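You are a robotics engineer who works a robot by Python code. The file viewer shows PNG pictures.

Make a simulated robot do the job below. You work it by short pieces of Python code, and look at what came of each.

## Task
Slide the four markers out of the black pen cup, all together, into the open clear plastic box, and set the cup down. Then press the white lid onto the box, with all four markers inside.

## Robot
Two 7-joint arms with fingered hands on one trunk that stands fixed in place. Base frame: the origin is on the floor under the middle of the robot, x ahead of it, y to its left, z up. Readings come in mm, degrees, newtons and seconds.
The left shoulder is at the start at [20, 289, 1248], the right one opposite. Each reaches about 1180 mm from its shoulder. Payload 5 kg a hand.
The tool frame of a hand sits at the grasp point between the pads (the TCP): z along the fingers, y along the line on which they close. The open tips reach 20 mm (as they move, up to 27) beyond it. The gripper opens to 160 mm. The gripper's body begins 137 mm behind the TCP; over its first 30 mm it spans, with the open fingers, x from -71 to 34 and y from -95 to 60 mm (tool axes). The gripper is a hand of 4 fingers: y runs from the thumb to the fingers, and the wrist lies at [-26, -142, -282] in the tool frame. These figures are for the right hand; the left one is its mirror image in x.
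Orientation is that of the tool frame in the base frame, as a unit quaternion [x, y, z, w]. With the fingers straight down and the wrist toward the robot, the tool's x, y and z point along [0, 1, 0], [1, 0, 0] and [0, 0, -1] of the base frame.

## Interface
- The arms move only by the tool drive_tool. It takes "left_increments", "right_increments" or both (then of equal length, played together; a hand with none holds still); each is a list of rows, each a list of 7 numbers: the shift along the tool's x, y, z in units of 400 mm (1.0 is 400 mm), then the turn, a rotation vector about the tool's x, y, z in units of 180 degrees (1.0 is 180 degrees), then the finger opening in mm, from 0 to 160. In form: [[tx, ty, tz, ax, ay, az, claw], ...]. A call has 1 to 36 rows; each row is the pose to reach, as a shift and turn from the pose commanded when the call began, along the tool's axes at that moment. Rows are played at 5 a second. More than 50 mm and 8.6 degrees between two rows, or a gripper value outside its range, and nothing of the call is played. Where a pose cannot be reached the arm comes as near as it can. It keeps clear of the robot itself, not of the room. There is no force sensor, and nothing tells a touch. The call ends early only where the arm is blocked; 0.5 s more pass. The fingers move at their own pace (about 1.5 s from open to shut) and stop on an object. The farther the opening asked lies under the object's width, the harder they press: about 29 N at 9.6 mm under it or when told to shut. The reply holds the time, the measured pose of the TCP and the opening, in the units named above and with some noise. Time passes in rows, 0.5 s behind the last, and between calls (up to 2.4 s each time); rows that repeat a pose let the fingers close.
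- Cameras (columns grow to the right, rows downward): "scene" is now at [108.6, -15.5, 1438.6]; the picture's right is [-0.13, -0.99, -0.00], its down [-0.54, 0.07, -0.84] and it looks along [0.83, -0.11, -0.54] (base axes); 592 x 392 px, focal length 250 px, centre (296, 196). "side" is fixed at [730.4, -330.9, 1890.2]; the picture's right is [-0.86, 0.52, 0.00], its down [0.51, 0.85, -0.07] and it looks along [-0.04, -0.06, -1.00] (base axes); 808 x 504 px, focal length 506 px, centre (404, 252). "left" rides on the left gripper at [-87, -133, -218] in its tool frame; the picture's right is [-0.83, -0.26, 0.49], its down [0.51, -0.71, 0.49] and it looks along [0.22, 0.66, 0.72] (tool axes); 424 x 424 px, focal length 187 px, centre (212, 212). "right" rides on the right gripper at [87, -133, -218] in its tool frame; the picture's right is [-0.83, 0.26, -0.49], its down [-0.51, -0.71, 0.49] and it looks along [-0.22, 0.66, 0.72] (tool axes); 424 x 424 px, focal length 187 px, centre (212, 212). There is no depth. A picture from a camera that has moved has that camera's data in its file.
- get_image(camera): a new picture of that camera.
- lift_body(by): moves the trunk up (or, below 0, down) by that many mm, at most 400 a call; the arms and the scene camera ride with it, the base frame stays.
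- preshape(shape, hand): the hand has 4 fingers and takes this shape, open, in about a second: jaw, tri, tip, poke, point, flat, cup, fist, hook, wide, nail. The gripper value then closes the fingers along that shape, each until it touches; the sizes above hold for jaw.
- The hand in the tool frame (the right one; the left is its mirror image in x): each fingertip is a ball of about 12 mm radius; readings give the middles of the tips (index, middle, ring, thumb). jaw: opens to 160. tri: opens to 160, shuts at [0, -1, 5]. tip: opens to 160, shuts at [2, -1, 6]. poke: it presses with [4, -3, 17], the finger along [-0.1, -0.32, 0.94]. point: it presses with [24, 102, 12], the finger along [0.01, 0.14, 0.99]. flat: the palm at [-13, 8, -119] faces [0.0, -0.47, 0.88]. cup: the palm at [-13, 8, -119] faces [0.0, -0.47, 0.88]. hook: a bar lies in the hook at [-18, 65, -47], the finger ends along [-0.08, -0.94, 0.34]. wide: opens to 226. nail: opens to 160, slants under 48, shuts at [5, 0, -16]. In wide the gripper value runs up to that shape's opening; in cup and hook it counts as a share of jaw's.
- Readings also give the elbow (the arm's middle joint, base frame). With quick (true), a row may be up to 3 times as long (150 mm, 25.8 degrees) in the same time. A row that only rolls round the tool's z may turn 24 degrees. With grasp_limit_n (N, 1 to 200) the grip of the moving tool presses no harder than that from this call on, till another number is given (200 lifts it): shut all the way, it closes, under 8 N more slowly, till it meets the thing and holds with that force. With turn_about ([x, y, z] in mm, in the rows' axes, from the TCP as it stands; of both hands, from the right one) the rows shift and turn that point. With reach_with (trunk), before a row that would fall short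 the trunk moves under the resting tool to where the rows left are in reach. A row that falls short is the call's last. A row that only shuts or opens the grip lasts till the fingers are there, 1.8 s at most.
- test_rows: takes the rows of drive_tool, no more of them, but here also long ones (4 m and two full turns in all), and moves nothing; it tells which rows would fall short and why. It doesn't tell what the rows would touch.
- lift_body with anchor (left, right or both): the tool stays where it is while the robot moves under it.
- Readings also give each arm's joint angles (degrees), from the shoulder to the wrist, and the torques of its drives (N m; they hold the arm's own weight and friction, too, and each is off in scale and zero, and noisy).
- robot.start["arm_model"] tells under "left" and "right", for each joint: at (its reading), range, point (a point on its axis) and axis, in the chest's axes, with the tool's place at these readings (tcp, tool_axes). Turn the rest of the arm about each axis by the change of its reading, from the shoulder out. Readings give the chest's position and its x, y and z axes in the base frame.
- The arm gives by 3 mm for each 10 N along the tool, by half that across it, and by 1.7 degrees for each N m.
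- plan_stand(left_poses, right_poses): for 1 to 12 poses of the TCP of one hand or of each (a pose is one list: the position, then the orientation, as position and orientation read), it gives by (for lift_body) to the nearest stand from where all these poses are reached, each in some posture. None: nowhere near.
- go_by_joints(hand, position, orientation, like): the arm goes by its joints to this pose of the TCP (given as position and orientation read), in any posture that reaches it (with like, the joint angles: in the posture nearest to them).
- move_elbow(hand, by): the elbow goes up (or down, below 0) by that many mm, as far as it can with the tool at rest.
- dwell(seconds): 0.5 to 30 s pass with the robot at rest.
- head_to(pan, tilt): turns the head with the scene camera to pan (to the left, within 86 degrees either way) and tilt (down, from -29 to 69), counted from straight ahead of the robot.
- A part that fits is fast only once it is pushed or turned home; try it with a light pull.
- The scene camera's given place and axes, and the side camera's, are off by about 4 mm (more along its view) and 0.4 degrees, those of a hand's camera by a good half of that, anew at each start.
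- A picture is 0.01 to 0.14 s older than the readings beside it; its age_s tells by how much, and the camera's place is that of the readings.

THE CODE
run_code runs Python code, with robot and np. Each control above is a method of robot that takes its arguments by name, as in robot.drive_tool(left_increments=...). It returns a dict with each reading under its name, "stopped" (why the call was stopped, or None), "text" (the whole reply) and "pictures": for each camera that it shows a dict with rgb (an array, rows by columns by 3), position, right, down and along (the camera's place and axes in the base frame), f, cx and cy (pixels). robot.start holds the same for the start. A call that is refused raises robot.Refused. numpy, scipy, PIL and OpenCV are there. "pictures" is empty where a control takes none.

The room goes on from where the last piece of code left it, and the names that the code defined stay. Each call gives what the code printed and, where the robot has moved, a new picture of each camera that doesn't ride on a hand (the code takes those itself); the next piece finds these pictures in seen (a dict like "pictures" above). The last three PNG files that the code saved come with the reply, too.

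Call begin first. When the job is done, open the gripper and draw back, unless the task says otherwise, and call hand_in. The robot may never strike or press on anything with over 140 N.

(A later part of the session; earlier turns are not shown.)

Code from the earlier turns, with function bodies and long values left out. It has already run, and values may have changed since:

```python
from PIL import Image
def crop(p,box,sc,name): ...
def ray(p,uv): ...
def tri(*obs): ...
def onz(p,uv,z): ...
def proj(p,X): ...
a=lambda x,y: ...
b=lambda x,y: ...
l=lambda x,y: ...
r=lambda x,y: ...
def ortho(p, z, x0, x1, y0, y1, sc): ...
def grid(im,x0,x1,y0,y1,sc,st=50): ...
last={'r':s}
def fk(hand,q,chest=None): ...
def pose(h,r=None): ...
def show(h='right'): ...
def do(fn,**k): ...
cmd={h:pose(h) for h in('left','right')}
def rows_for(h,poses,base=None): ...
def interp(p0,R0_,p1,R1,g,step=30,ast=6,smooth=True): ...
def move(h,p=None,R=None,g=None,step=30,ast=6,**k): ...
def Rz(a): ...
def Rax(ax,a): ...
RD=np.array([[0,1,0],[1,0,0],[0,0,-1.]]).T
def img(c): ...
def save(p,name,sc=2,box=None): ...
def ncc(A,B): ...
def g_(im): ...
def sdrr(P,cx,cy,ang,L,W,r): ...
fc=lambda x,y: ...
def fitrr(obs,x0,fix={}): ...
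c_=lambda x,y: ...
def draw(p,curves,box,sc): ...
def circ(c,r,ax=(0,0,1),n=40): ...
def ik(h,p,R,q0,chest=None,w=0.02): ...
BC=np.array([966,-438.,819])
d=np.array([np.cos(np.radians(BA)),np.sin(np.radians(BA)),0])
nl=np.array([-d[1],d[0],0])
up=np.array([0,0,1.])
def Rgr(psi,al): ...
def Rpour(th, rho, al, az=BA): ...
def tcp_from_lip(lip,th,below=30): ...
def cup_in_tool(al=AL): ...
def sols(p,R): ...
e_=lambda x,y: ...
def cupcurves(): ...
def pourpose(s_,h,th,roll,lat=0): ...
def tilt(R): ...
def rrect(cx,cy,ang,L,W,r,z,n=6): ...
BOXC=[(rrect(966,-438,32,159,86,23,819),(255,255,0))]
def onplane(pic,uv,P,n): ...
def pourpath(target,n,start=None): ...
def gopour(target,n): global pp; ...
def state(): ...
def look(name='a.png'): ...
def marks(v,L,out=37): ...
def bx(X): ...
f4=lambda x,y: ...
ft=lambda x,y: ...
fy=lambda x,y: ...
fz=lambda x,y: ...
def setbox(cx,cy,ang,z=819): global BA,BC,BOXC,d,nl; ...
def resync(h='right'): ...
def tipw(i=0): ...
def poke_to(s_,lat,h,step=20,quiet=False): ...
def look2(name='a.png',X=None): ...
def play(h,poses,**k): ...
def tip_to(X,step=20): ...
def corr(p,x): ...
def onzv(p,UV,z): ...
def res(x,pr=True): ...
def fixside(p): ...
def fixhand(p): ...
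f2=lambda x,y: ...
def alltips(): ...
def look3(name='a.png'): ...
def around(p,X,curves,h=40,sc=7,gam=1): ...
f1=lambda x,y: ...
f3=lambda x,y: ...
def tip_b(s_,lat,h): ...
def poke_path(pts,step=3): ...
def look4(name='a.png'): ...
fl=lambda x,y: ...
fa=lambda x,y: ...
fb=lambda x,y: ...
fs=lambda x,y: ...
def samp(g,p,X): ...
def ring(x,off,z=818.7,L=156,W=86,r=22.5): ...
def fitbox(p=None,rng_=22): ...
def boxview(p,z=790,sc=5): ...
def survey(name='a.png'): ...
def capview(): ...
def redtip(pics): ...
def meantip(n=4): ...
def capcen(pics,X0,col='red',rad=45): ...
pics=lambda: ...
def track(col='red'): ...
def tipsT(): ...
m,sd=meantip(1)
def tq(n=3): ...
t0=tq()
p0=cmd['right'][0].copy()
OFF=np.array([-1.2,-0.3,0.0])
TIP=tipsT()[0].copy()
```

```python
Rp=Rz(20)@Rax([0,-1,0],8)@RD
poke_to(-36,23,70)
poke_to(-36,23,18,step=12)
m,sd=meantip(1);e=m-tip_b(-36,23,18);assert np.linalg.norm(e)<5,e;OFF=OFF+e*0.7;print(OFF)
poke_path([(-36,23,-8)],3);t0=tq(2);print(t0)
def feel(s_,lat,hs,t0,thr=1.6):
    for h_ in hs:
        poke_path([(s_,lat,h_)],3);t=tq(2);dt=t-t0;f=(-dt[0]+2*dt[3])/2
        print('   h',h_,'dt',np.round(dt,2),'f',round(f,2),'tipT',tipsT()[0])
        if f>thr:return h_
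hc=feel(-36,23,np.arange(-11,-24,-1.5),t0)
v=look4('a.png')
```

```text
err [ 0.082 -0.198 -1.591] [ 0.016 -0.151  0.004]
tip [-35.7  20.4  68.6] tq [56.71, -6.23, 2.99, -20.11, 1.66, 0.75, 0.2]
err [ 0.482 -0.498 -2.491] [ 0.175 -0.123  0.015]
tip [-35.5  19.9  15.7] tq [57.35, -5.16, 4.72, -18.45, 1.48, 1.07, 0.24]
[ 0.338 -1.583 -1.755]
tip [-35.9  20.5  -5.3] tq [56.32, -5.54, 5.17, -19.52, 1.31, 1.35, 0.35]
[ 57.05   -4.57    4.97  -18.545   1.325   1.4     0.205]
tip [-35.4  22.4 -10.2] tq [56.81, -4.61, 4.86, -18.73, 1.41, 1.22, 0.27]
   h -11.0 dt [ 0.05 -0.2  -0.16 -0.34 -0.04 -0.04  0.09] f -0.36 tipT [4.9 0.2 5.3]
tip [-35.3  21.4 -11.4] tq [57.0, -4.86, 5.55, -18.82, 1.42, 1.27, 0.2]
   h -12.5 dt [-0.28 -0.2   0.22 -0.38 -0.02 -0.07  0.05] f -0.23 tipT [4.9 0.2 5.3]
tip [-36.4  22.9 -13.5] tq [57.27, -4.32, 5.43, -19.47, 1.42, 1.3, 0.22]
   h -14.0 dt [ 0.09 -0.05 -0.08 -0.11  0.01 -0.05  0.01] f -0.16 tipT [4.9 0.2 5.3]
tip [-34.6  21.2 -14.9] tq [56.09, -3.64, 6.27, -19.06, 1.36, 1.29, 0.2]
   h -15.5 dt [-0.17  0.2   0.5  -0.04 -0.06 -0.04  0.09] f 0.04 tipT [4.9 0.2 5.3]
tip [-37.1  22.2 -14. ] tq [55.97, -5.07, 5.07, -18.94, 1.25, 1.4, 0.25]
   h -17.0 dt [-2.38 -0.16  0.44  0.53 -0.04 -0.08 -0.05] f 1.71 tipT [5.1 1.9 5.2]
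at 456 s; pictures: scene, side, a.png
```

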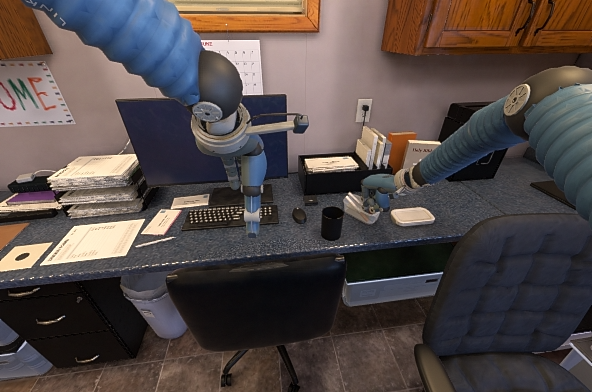

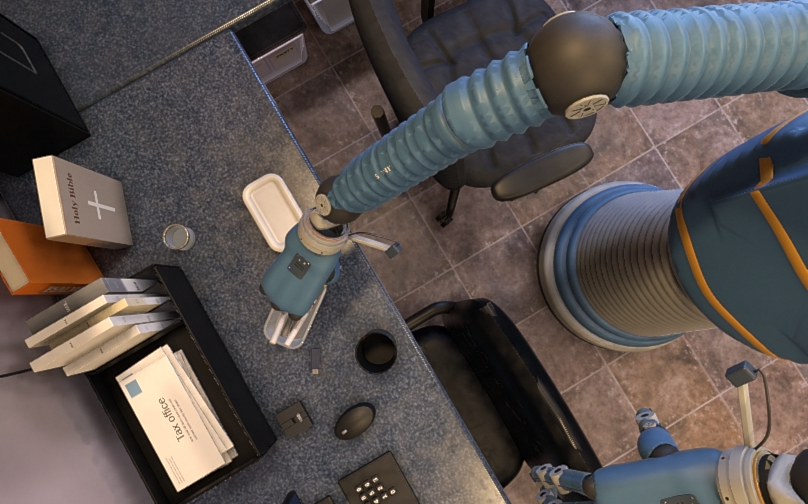

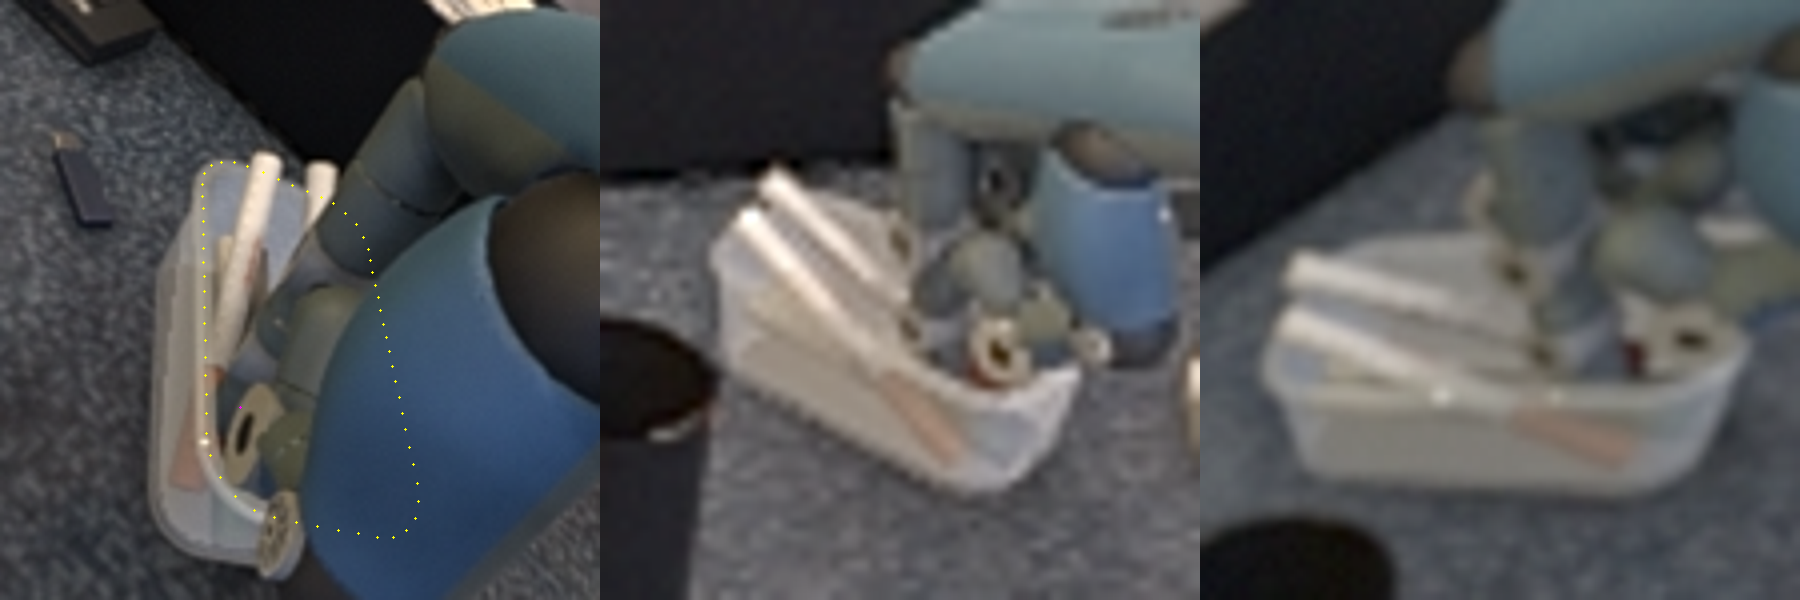

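```python
poke_path([(-36,17,-17),(-36,10,-17.8)],2);print(np.round(tq(2)-t0,2))
v=look4('b.png')
poke_path([(-37,10,-5),(-37,10,20)],4)
poke_to(-36,10,90)
Rp=Rz(15)@Rax([0,-1,0],12)@RD
v,Sn=survey('a.png')
```

```text
tip [-34.7   9.4 -16.6] tq [58.01, -3.78, 4.15, -19.11, 1.48, 1.02, 0.2]
[ 0.56  0.72 -0.81 -0.85  0.12 -0.2   0.02]
tip [-35.3  10.1  20. ] tq [56.62, -6.16, 3.51, -19.61, 1.4, 1.11, 0.31]
err [ 0.455  0.219 -0.246] [ 0.109 -0.216  0.009]
tip [-34.6  10.   91.4] tq [55.72, -7.28, 2.25, -20.9, 1.63, 0.52, 0.28]
err [-0.9 -1.8 -0.8] [ 0.121 -0.023  0.212]
box [ 945.881 -412.674   35.772] score 64.0 from start 33.2
at 466 s; pictures: scene, side, b.png, a.png
```

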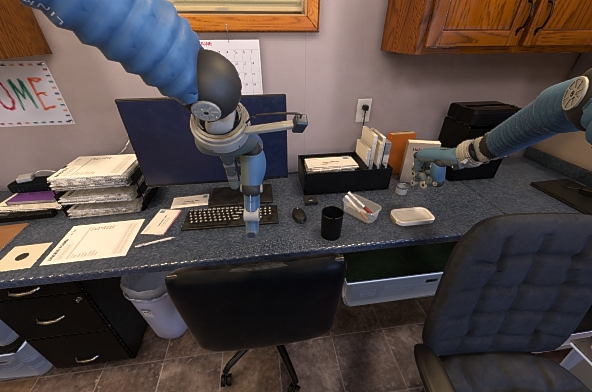

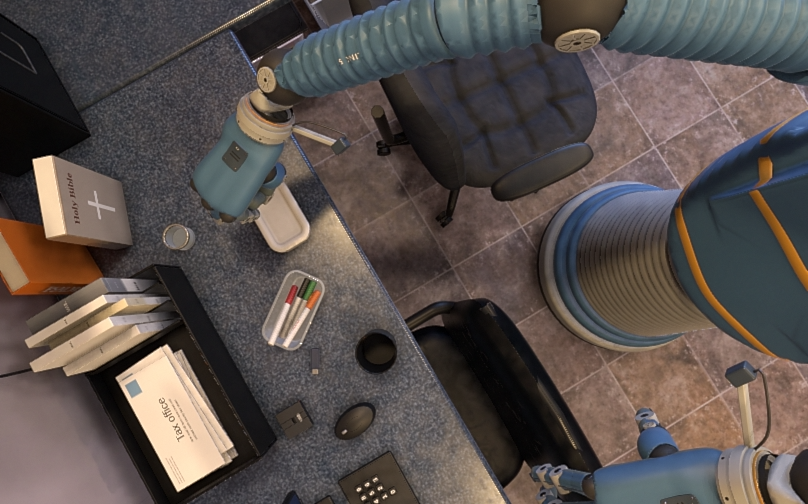

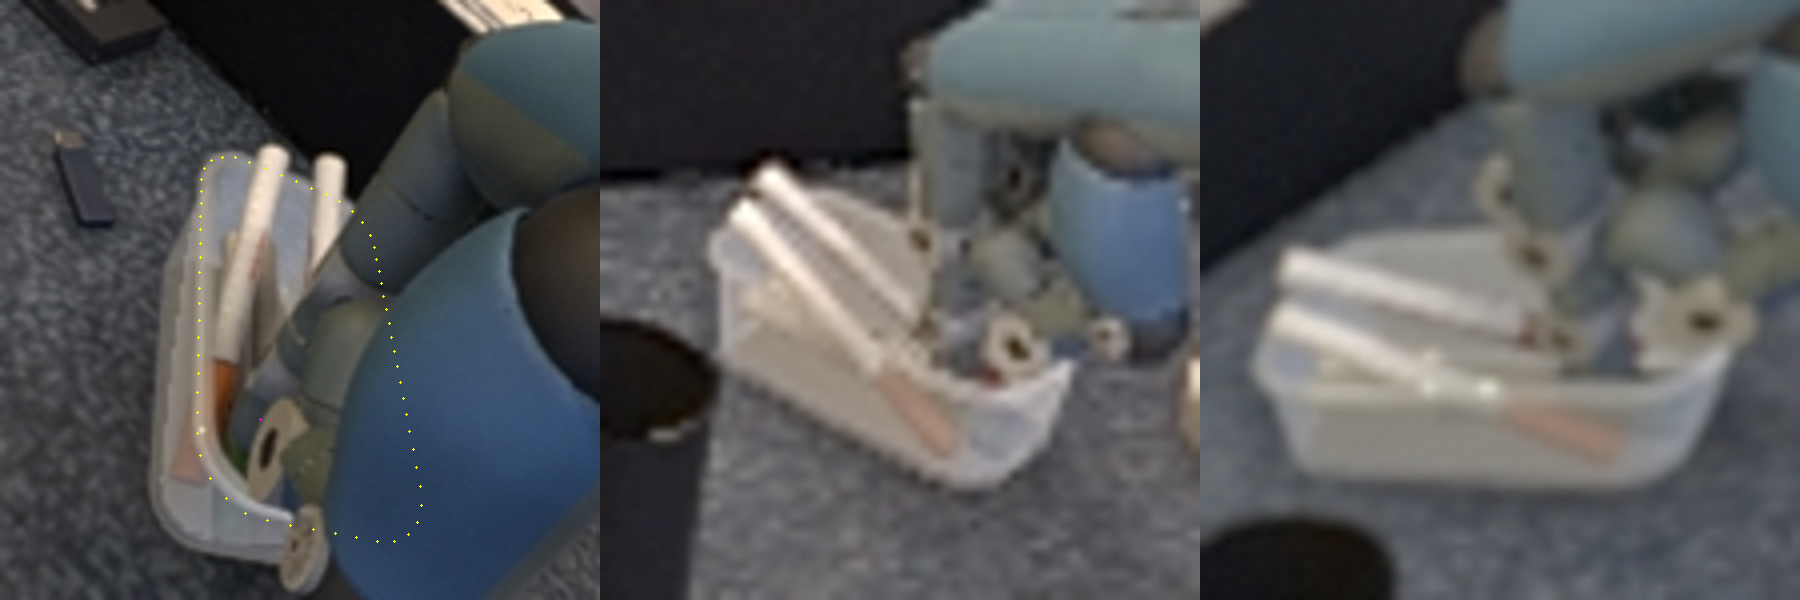

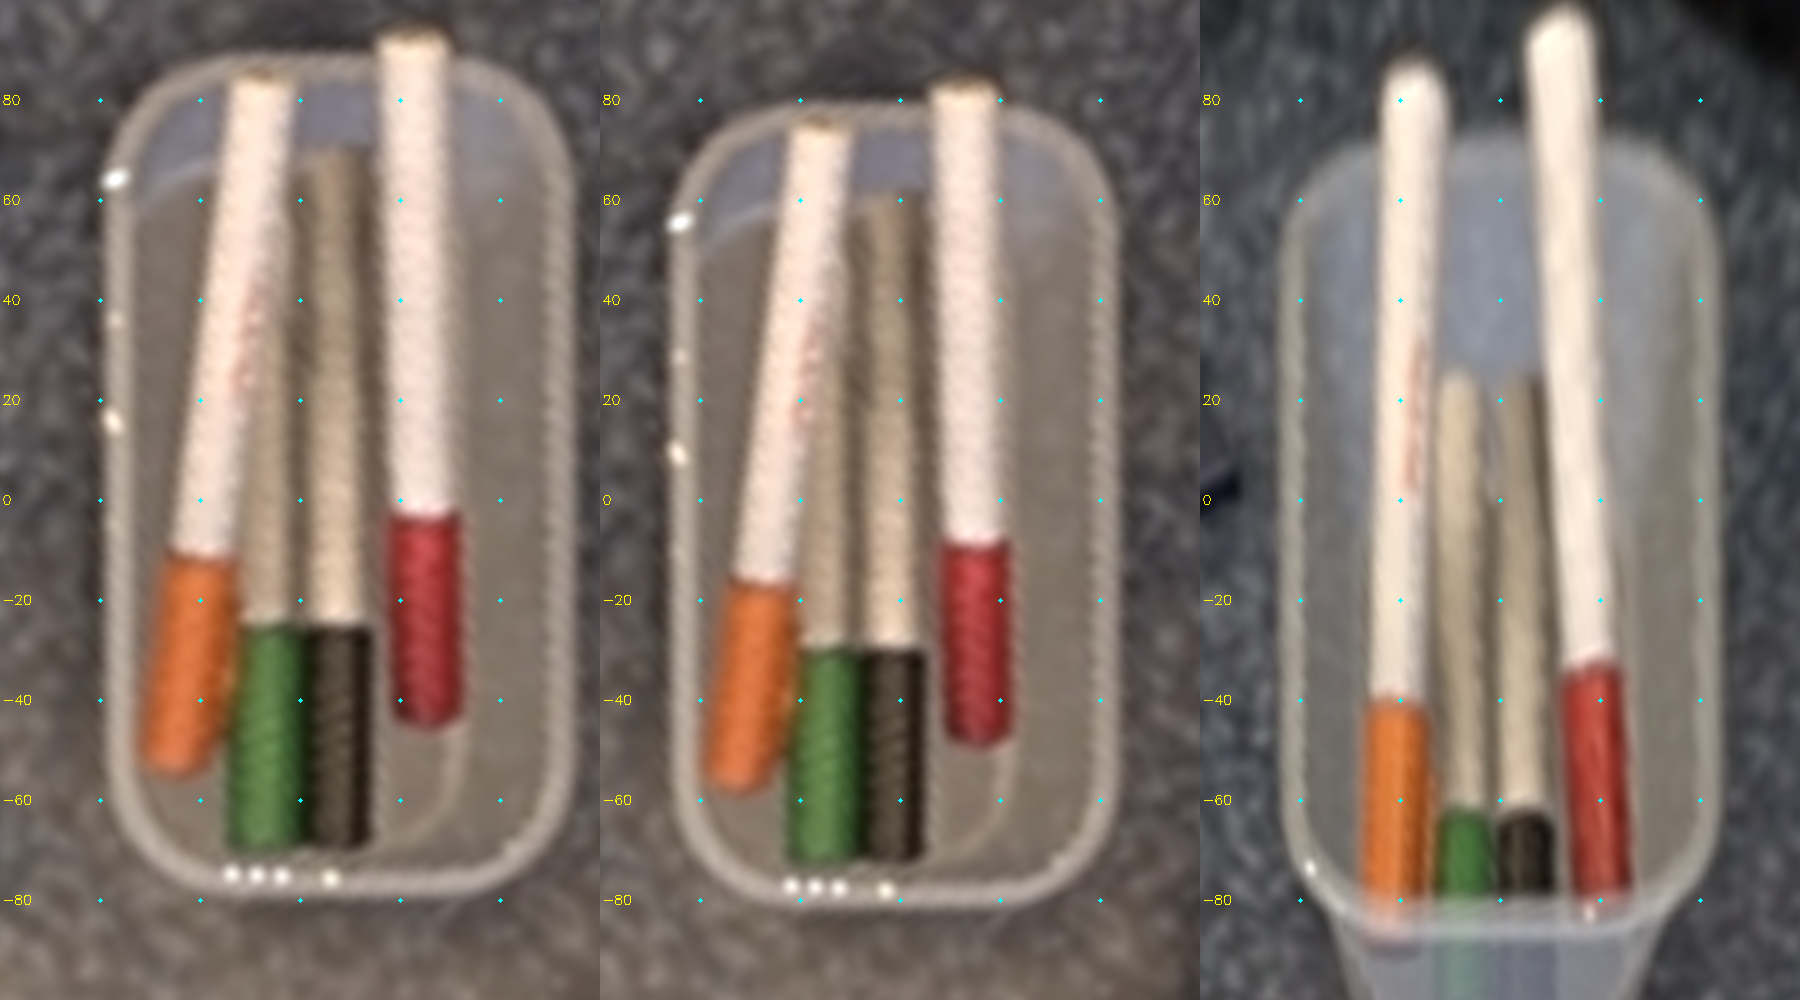

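```python
move('right',[900,-500,980],Rz(25)@Rax([0,-1,0],8)@RD)
do('preshape',shape='jaw',hand='right');do('dwell',seconds=1.0)
do('preshape',shape='tip',hand='right');do('dwell',seconds=1.0);T=tipsT();print(T)
assert abs(T[0,1]-92)<4 and abs(T[3,1]+93)<4
def span_pose(th,ix,roll=6):
    # th, ix: thumb / index ball centres in box coords -> (p,R)
    a=tip_b(*th);b=tip_b(*ix);y=(b-a)/np.linalg.norm(b-a)
    z=-up-(-up@y)*y;z/=np.linalg.norm(z);x=np.cross(y,z);R=Rax(y,-roll)@np.c_[x,y,z]
    return (a+b)/2-R@np.array([0,-0.7,4.5]),R
p1,R1=span_pose((-95.5,15,-2),(89,15,18))
move('right',p1+up*70,R1)
move('right',p1+up*30,R1,step=10)
print([bx(t) for t in alltips()])
v=look3('a.png')
```

```text
err [ 1.9 -1.8  0.4] [-0.193 -0.344 -0.141]
[[ -0.4  91.5   4.1]
 [-15.6  -4.9 -73.7]
 [-44.4 -11.5 -85.6]
 [ -0.4 -93.    2.9]]
err [-0.374 -2.303 -2.725] [-0.043 -0.091 -0.277]
err [ 0.726  0.297 -0.825] [-0.043 -0.091 -0.277]
[array([89.1, 14. , 47.6]), array([-15.3,   7.7, 115.7]), array([-23.6, -19.7, 129.7]), array([-94.4,  15. ,  28.8])]
[array([89.1, 14. , 47.6]), array([-15.3,   7.7, 115.7]), array([-23.6, -19.7, 129.7]), array([-94.4,  15. ,  28.8])]
at 476 s; pictures: scene, side, a.png
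```

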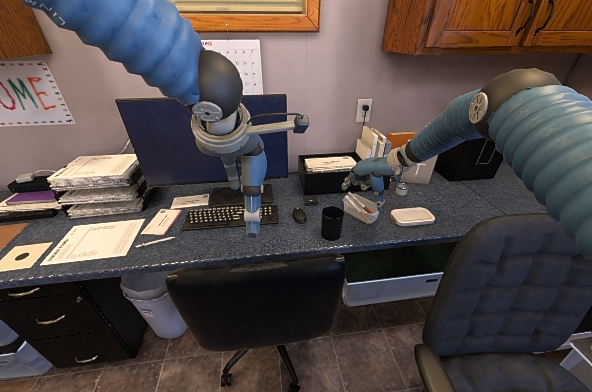

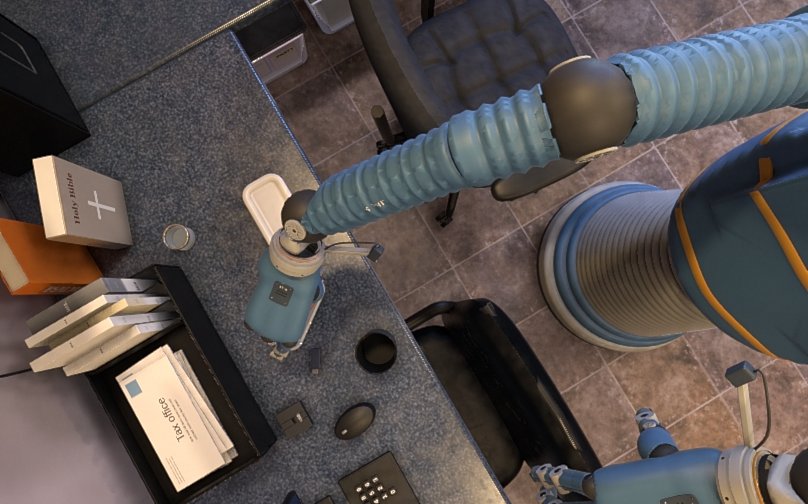

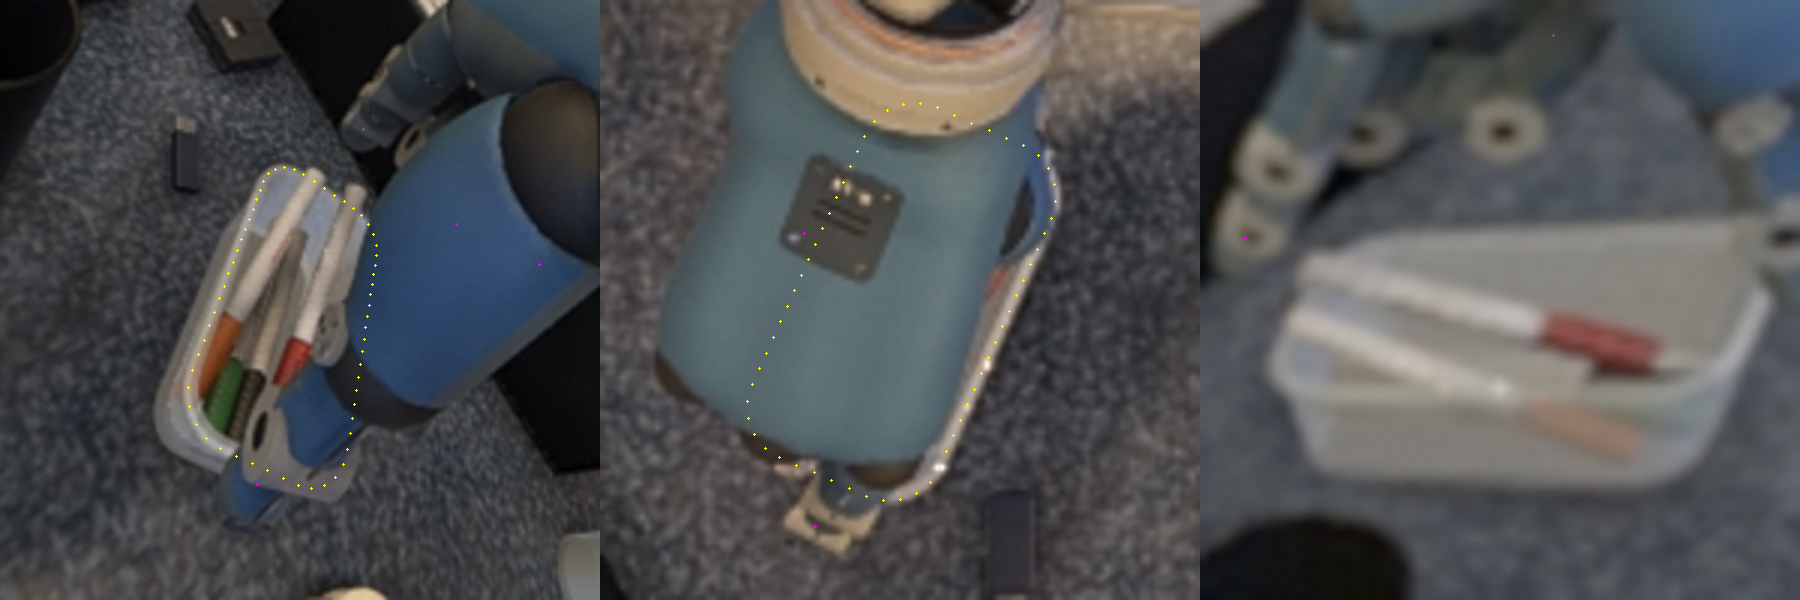

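```python
p1=p1+nl*0.7
move('right',p1,R1,step=4)
v=look3('a.png')
Cn=img('scene');Image.fromarray(around(Cn,BC,[(alltips(),(255,0,255))],35,14,.7)).save('b.png')
```

```text
err [-0.065 -0.671 -1.025] [-0.043 -0.091 -0.277]
[array([87.9, 14.4, 17.4]), array([-16.5,   8. ,  85.5]), array([-24.8, -19.3,  99.5]), array([-95.6,  15.4,  -1.4])]
at 478 s; pictures: scene, side, a.png, b.png
```

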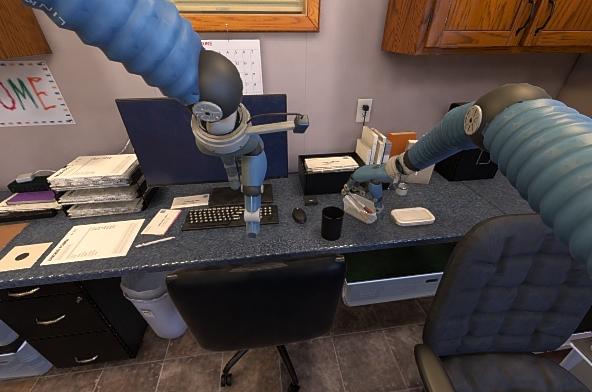

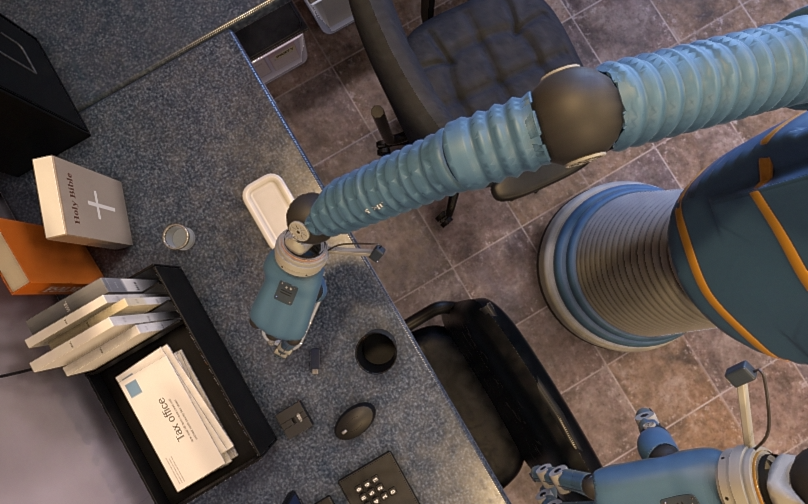

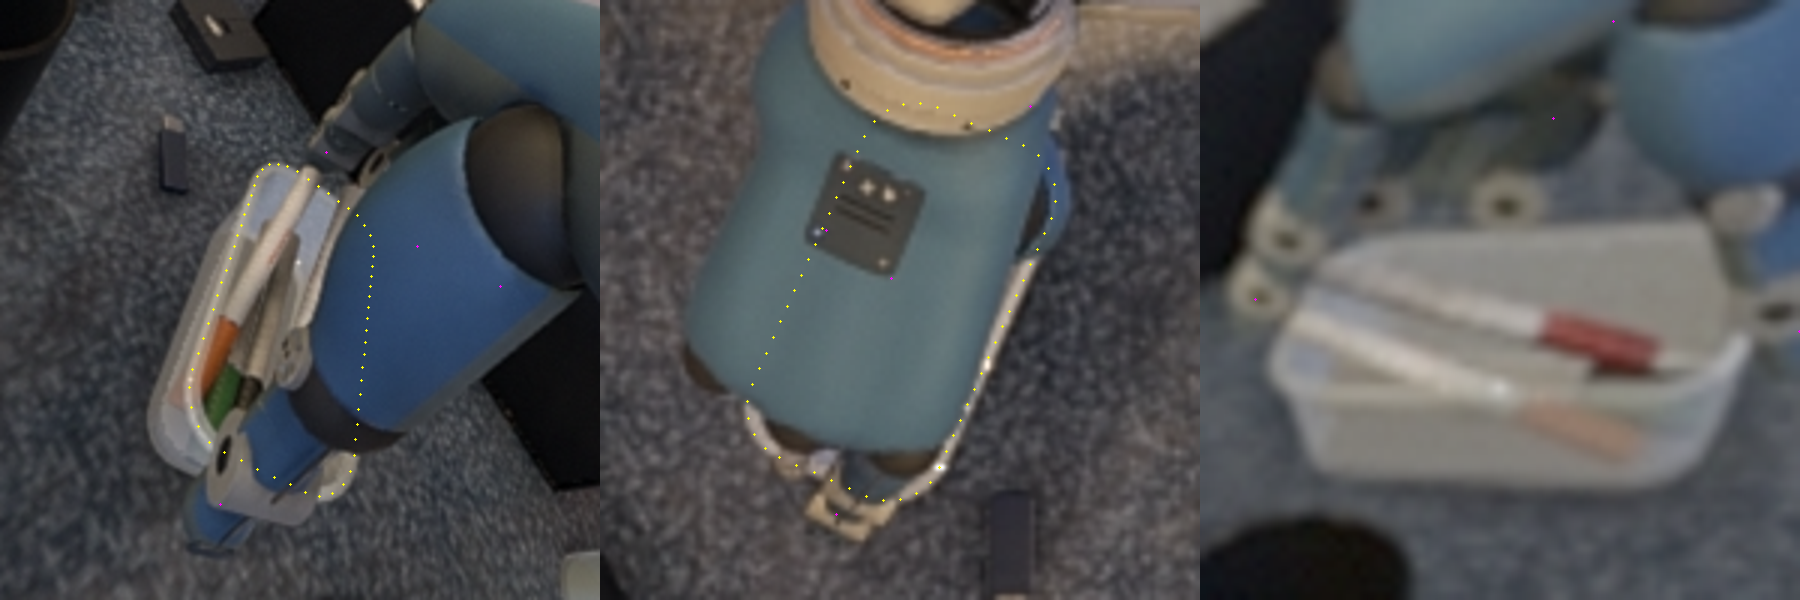

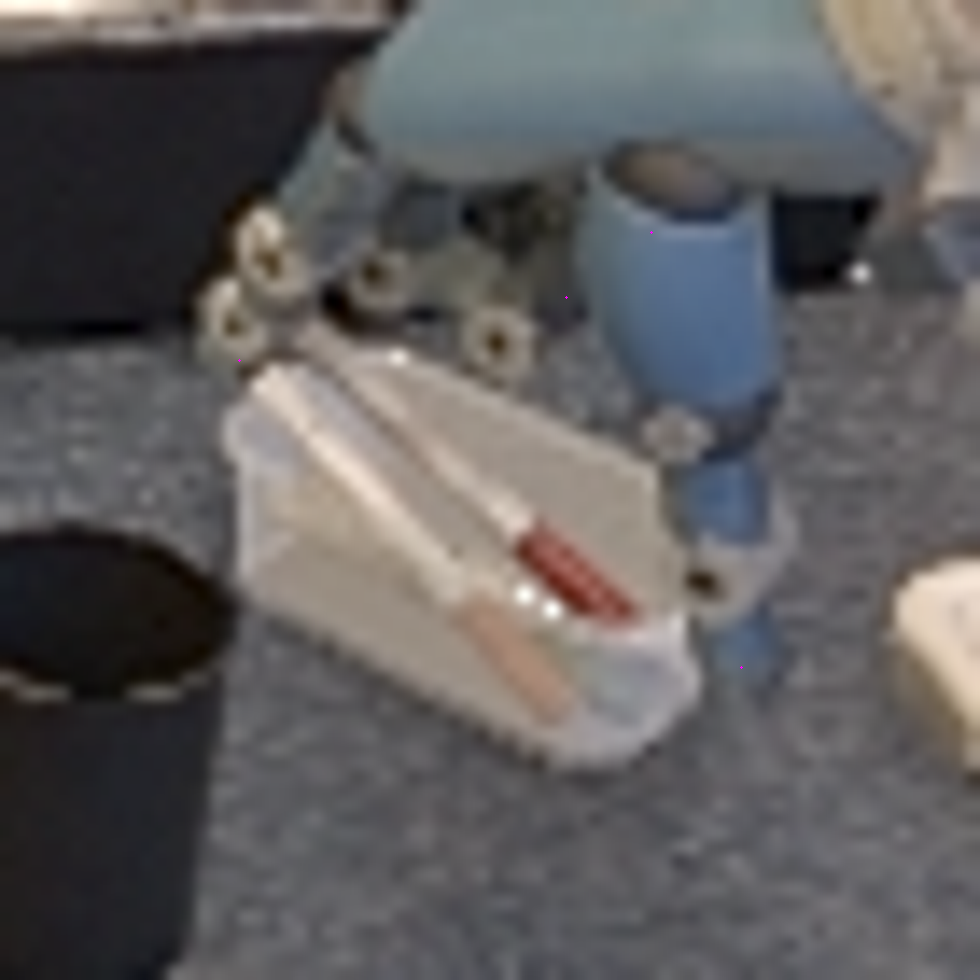

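```python
def close(g,n=6,hold=3):
    p_,R_=cmd['right'];play('right',[(p_,R_,g)]*hold,grasp_limit_n=n);print('g',g,last['r']['right_finger_gap'],[bx(t) for t in alltips()[[0,3]]])
ims=[]
for g in [151,143]:
    close(g);v=fixhand(img('right'));Ln=img('left');Cn=img('scene');cv=[(alltips(),(255,0,255))]
    ims.append(np.hstack([around(v,BC,cv+BOXC,75,4,.8),around(Cn,BC,[],30,10,.7),around(Ln,BC,[],37.5,8,.7)]))
Image.fromarray(np.vstack(ims)).save('a.png')
```

```text
g 151 148.2 [array([84.9, 14.7, 16.8]), array([-91.2,  15.4,  -1.3])]
g 143 146.9 [array([83.3, 15.7, 16.4]), array([-90.5,  16.2,  -0.1])]
at 483 s; pictures: scene, side, a.png
```

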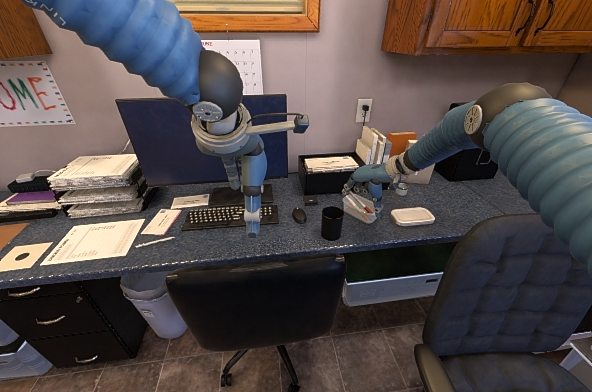

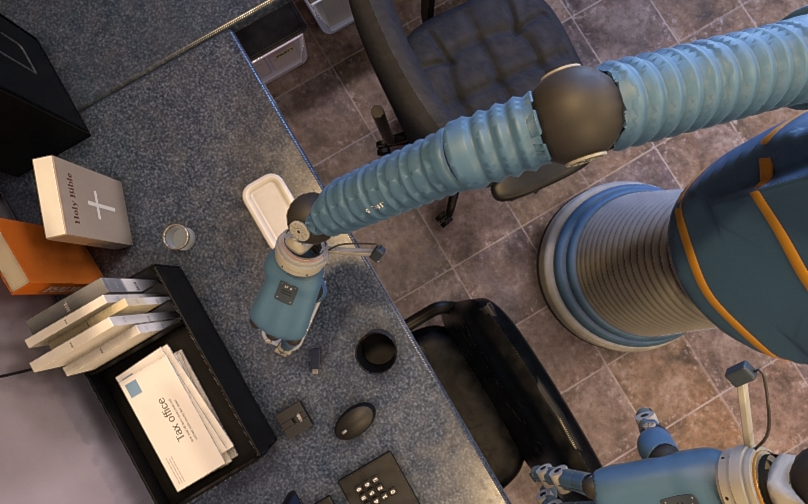

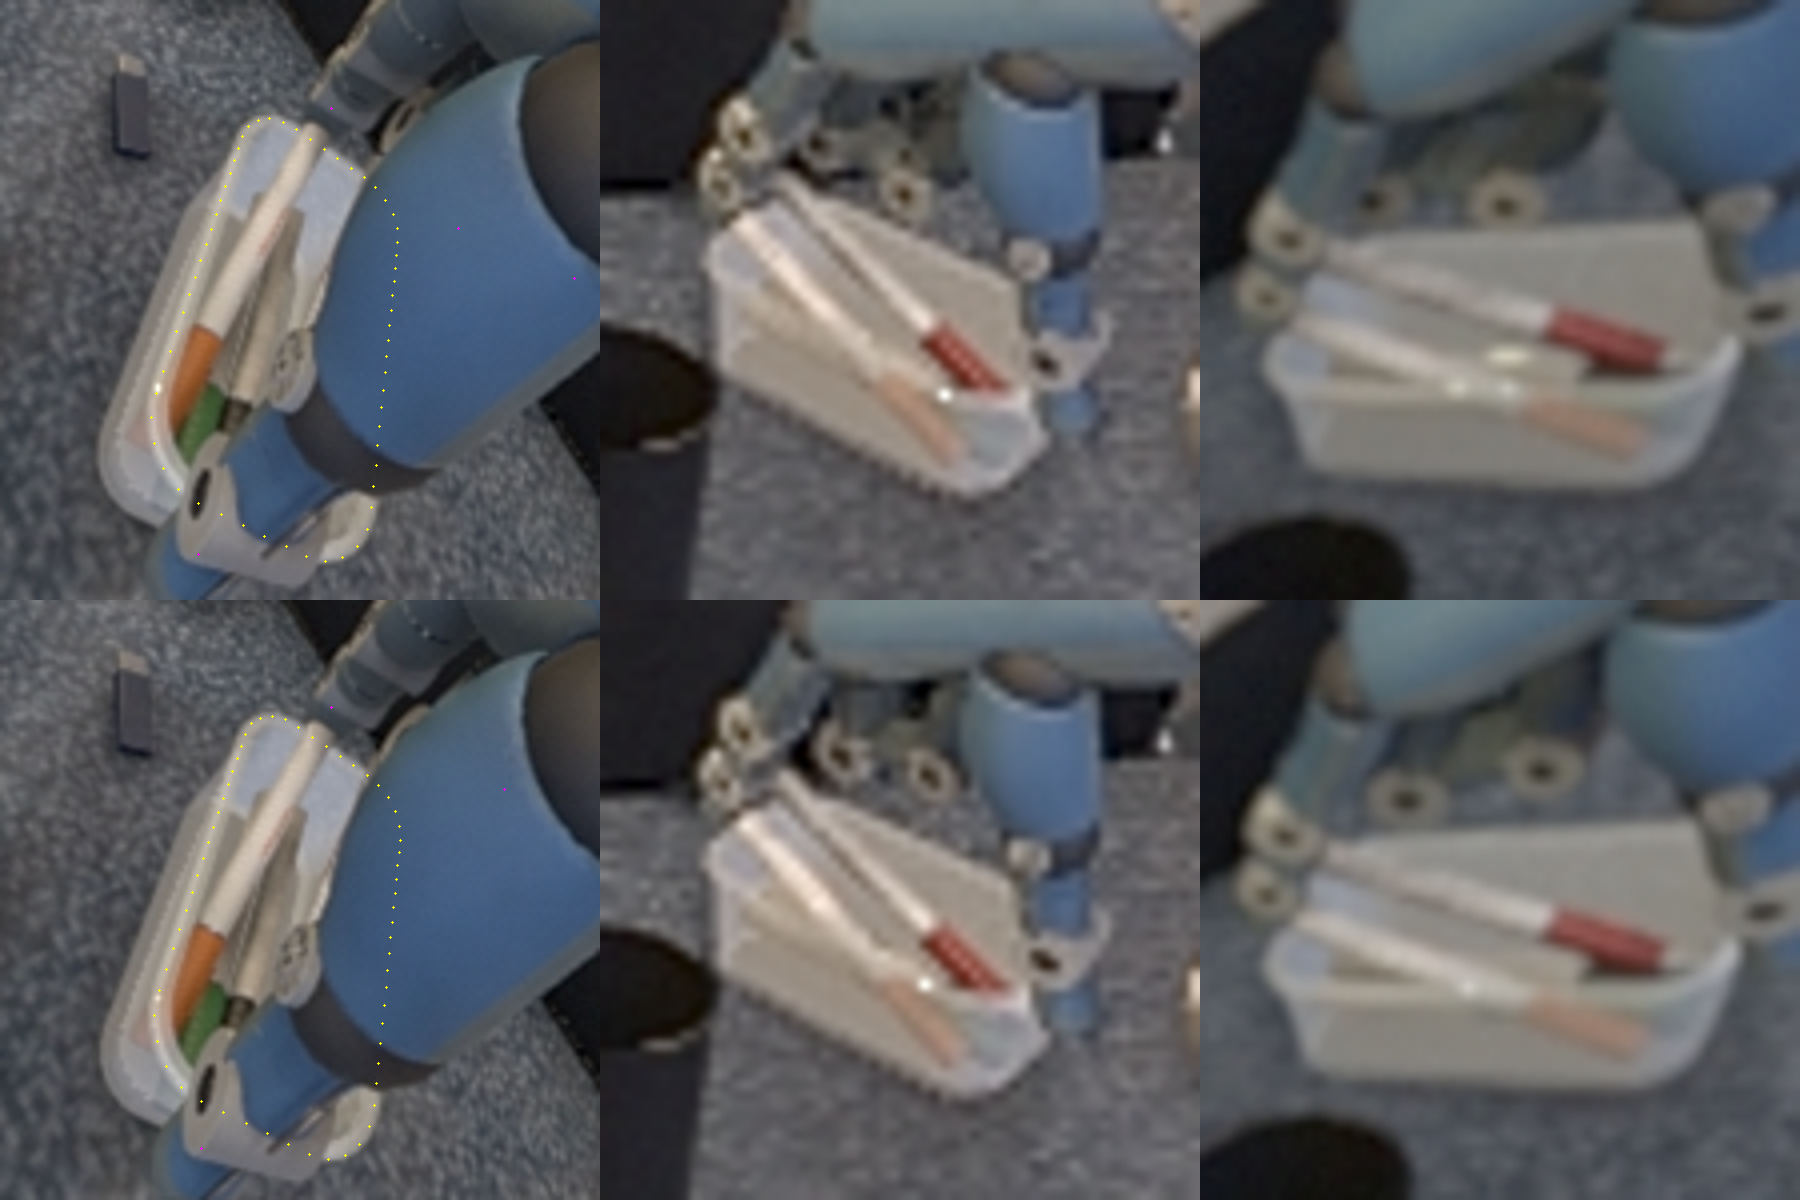

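```python
close(160,200)
move('right',cmd['right'][0]+up*30,step=6);move('right',cmd['right'][0]+up*60)
def survey2(name='a.png'):
    Rv=Rz(15)@Rax([0,-1,0],12)@RD
    move('right',[900,-600,965],Rv)
    v=fixhand(img('right'));Sn=fitbox()
    Image.fromarray(np.hstack([boxview(Sn,775),boxview(Sn,825),boxview(v,825)])).save(name);print(bx(v['position']));return v,Sn
v,Sn=survey2()
```

```text
g 160 143.5 [array([87.4, 16.1, 17.3]), array([-96.1,  16.4,  -1.5])]
err [ 0.135 -0.171 -1.525] [-0.156 -0.033 -0.131]
err [-0.465 -0.771  0.075] [-0.156 -0.033 -0.131]
err [0.1 1.4 2.2] [-0.018 -0.204  0.193]
box [ 945.979 -412.234   35.876] score 64.3 from start 33.5
[-279.1   17.9  329. ]
at 496 s; pictures: scene, side, a.png
```

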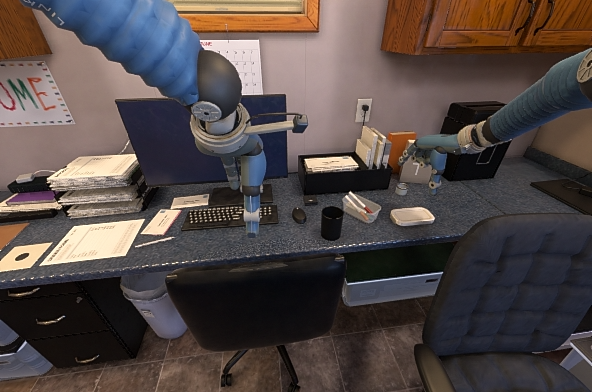

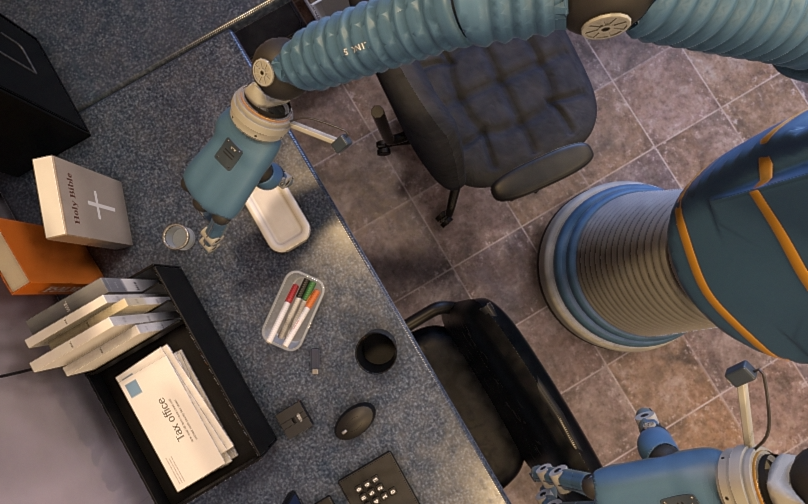

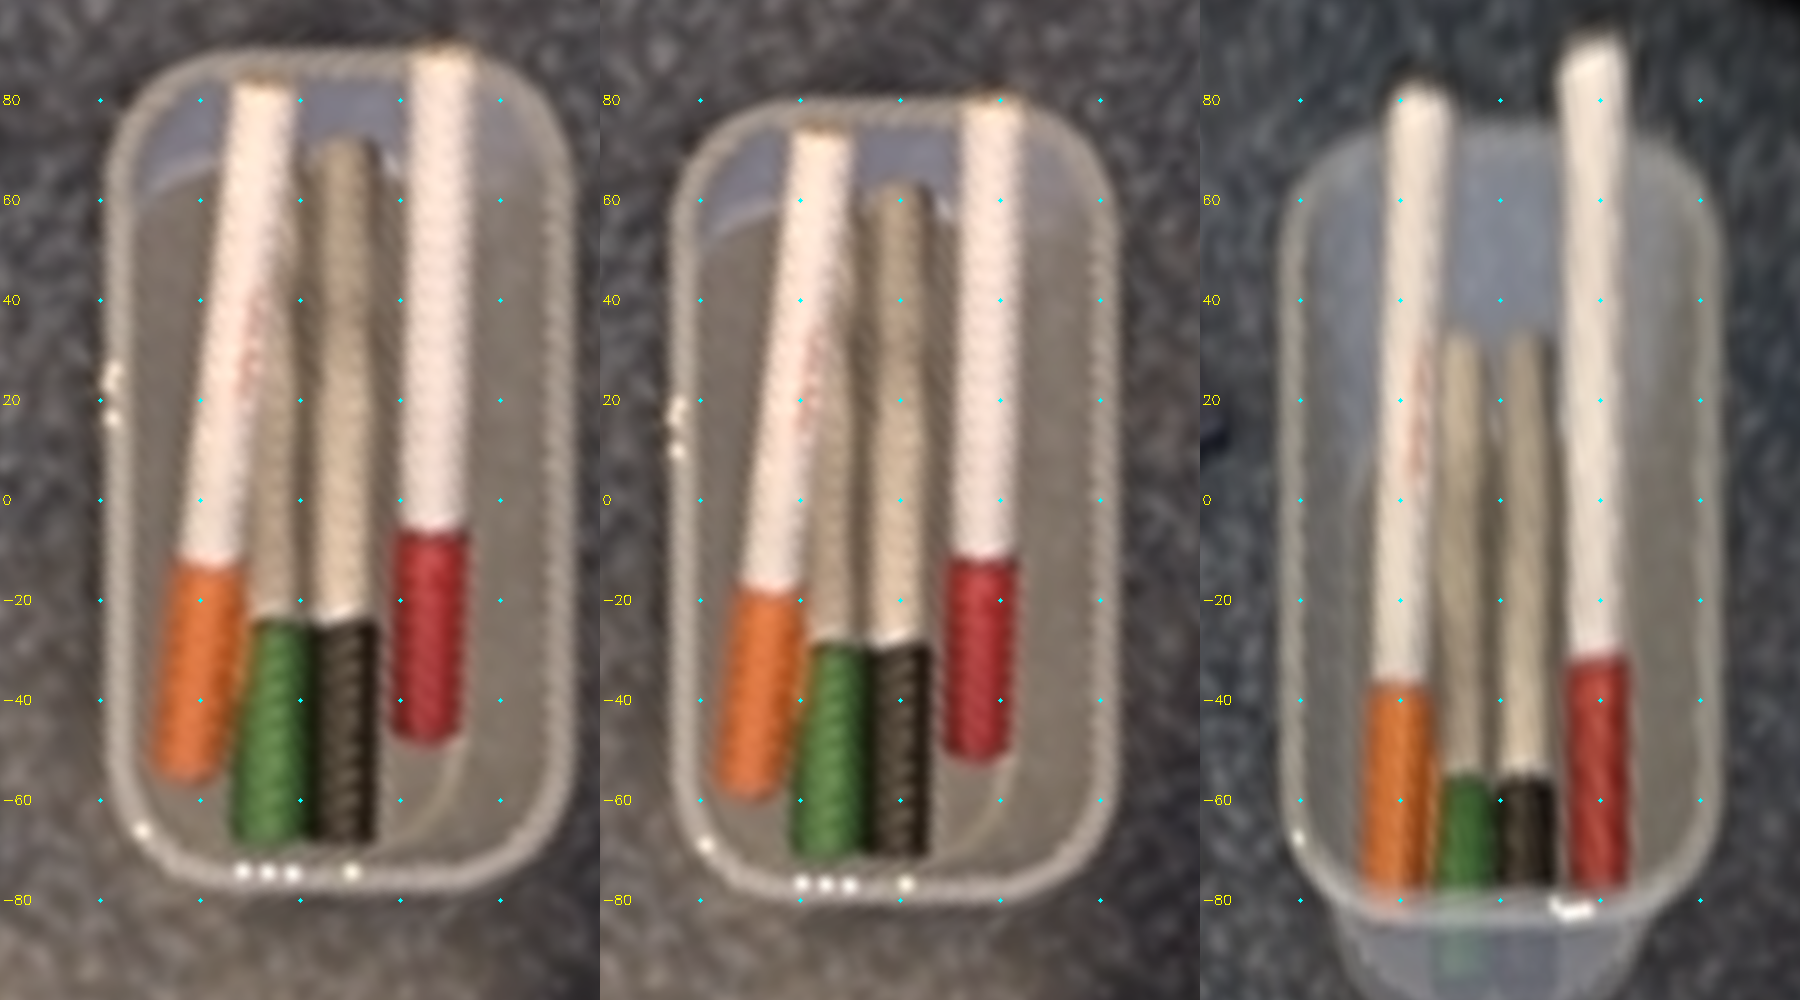

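```python
def to_poke():
    for k in range(3):
        do('preshape',shape='jaw',hand='right');do('dwell',seconds=1.5+k)
        do('preshape',shape='poke',hand='right');do('dwell',seconds=1);T=tipsT()
        if np.linalg.norm(T[0]-[5,1,5.5])<4 and np.linalg.norm(T[3]-[11,-5,-64])<6: return T
    raise RuntimeError(T)
move('right',[880,-520,1000],Rz(20)@Rax([0,-1,0],8)@RD)
print(to_poke());TIP=np.array([5.2,1.2,5.5]);OFF=np.zeros(3)
Rp=Rax(d,-20)@Rz(28)@Rax([0,-1,0],8)@RD
poke_to(-42,-22,70)
poke_to(-42,-22,15,step=12)
m,sd=meantip(1);e=m-tip_b(-42,-22,15);assert np.linalg.norm(e)<5,e;OFF=OFF+e*0.7;print(OFF)
poke_path([(-42,-23,-5)],3);t0=tq(2)
poke_path([(-42,-24,-17)],3);print(np.round(tq(2)-t0,2))
v=look4('a.png');print([bx(t) for t in alltips()])
```

```text
err [ 0.1 -1.   0.6] [-0.209 -0.273 -0.014]
[[  4.7   1.3   4.6]
 [-16.6  -5.7 -73.3]
 [-44.7 -10.6 -87.2]
 [  9.6  -5.1 -65.8]]
err [ 0.875  0.781 -1.831] [-0.158  0.199  0.105]
tip [-41.  -22.   69.2] tq [54.94, -7.2, 13.25, -17.83, 0.28, 1.83, 0.28]
err [-0.625 -1.019 -2.131] [-0.216  0.079  0.049]
tip [-43.2 -22.6  13.9] tq [55.26, -5.57, 17.15, -14.22, -0.15, 2.35, 0.34]
[-0.357 -0.85  -0.856]
tip [-41.2 -24.1  -5.1] tq [54.09, -3.62, 16.74, -12.89, -0.14, 2.62, 0.42]
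tip [-40.8 -24.8 -16.9] tq [53.72, -4.2, 17.33, -12.38, -0.12, 2.48, 0.38]
[-0.3   0.37  0.09  0.62 -0.09 -0.03 -0.03]
[array([-41.3, -24.8, -17.2]), array([-61.7, -15.8,  61.4]), array([-72.2, -36.6,  83. ]), array([-57. ,   5.8,  43.7])]
at 517 s; pictures: scene, side, a.png
```

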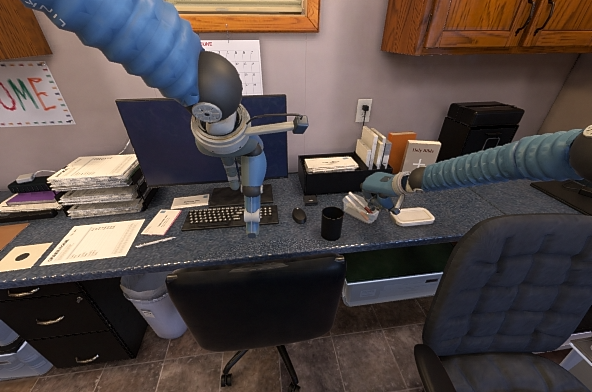

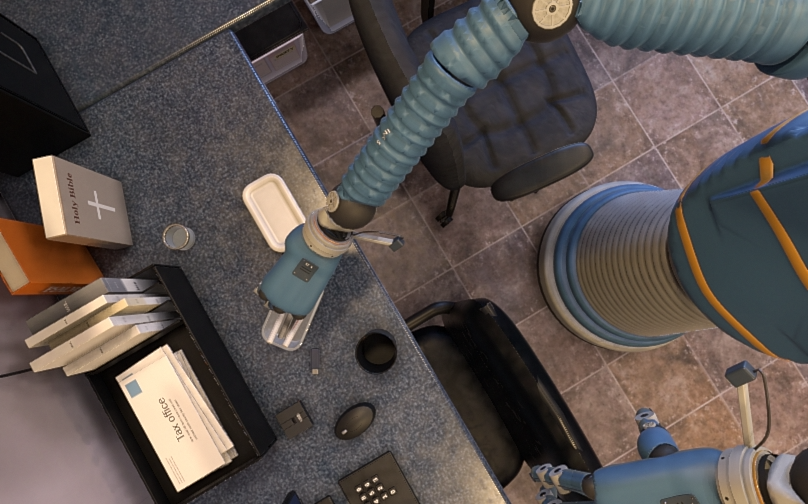

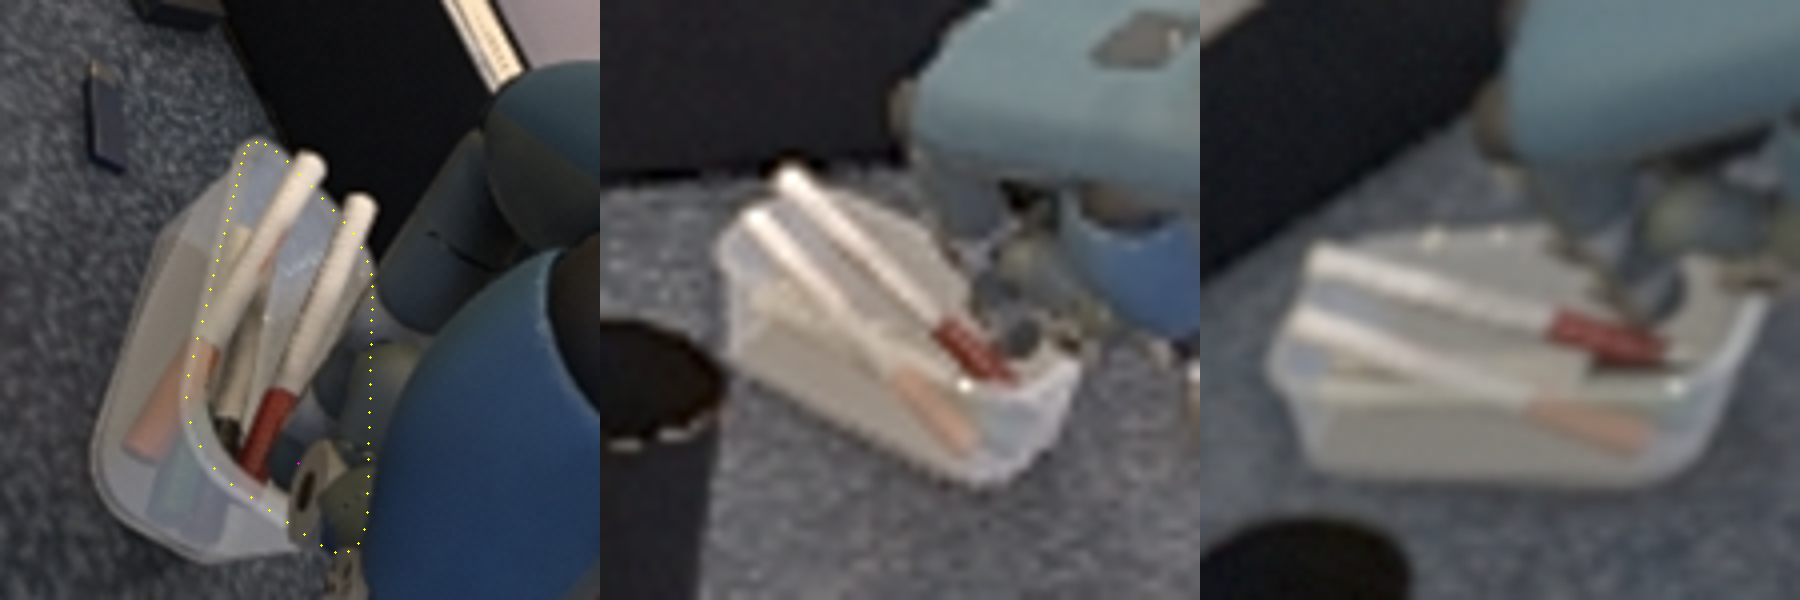

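```python
p,R=pose('right');W=p+R@[-26,-142,-282];E=np.array(last['r']['right_elbow']);print(W,E,last['r']['right_joint angles'])
r=do('move_elbow',hand='right',by=90);print(r['text'][:200]);print(last['r']['right_elbow'],last['r']['right_joint angles'],bx(tipw()))
v=look4('a.png')
```

```text
[ 727.536 -495.073 1052.19 ] [ 380.4 -551.4 1292.4] [101.0, 38.7, 37.9, 67.8, -115.2, -4.4, 31.7]
clock: 518.3
left_position: [600.7, 26.7, 1101.2]
left_orientation: [0.707, 0.707, 0.0, -0.001]
left_finger_gap: 159.6
left_shape: jaw
left_fingertips: [[-10.9, 91.2, 5.2], [18.9, 92.3, 5.6], [48.5, 9
[386.3, -542.2, 1301.7] [102.2, 37.3, 34.5, 67.9, -131.6, -2.9, 50.7] [-39.6 -22.8 -16.5]
at 518 s; pictures: scene, side, a.png
```

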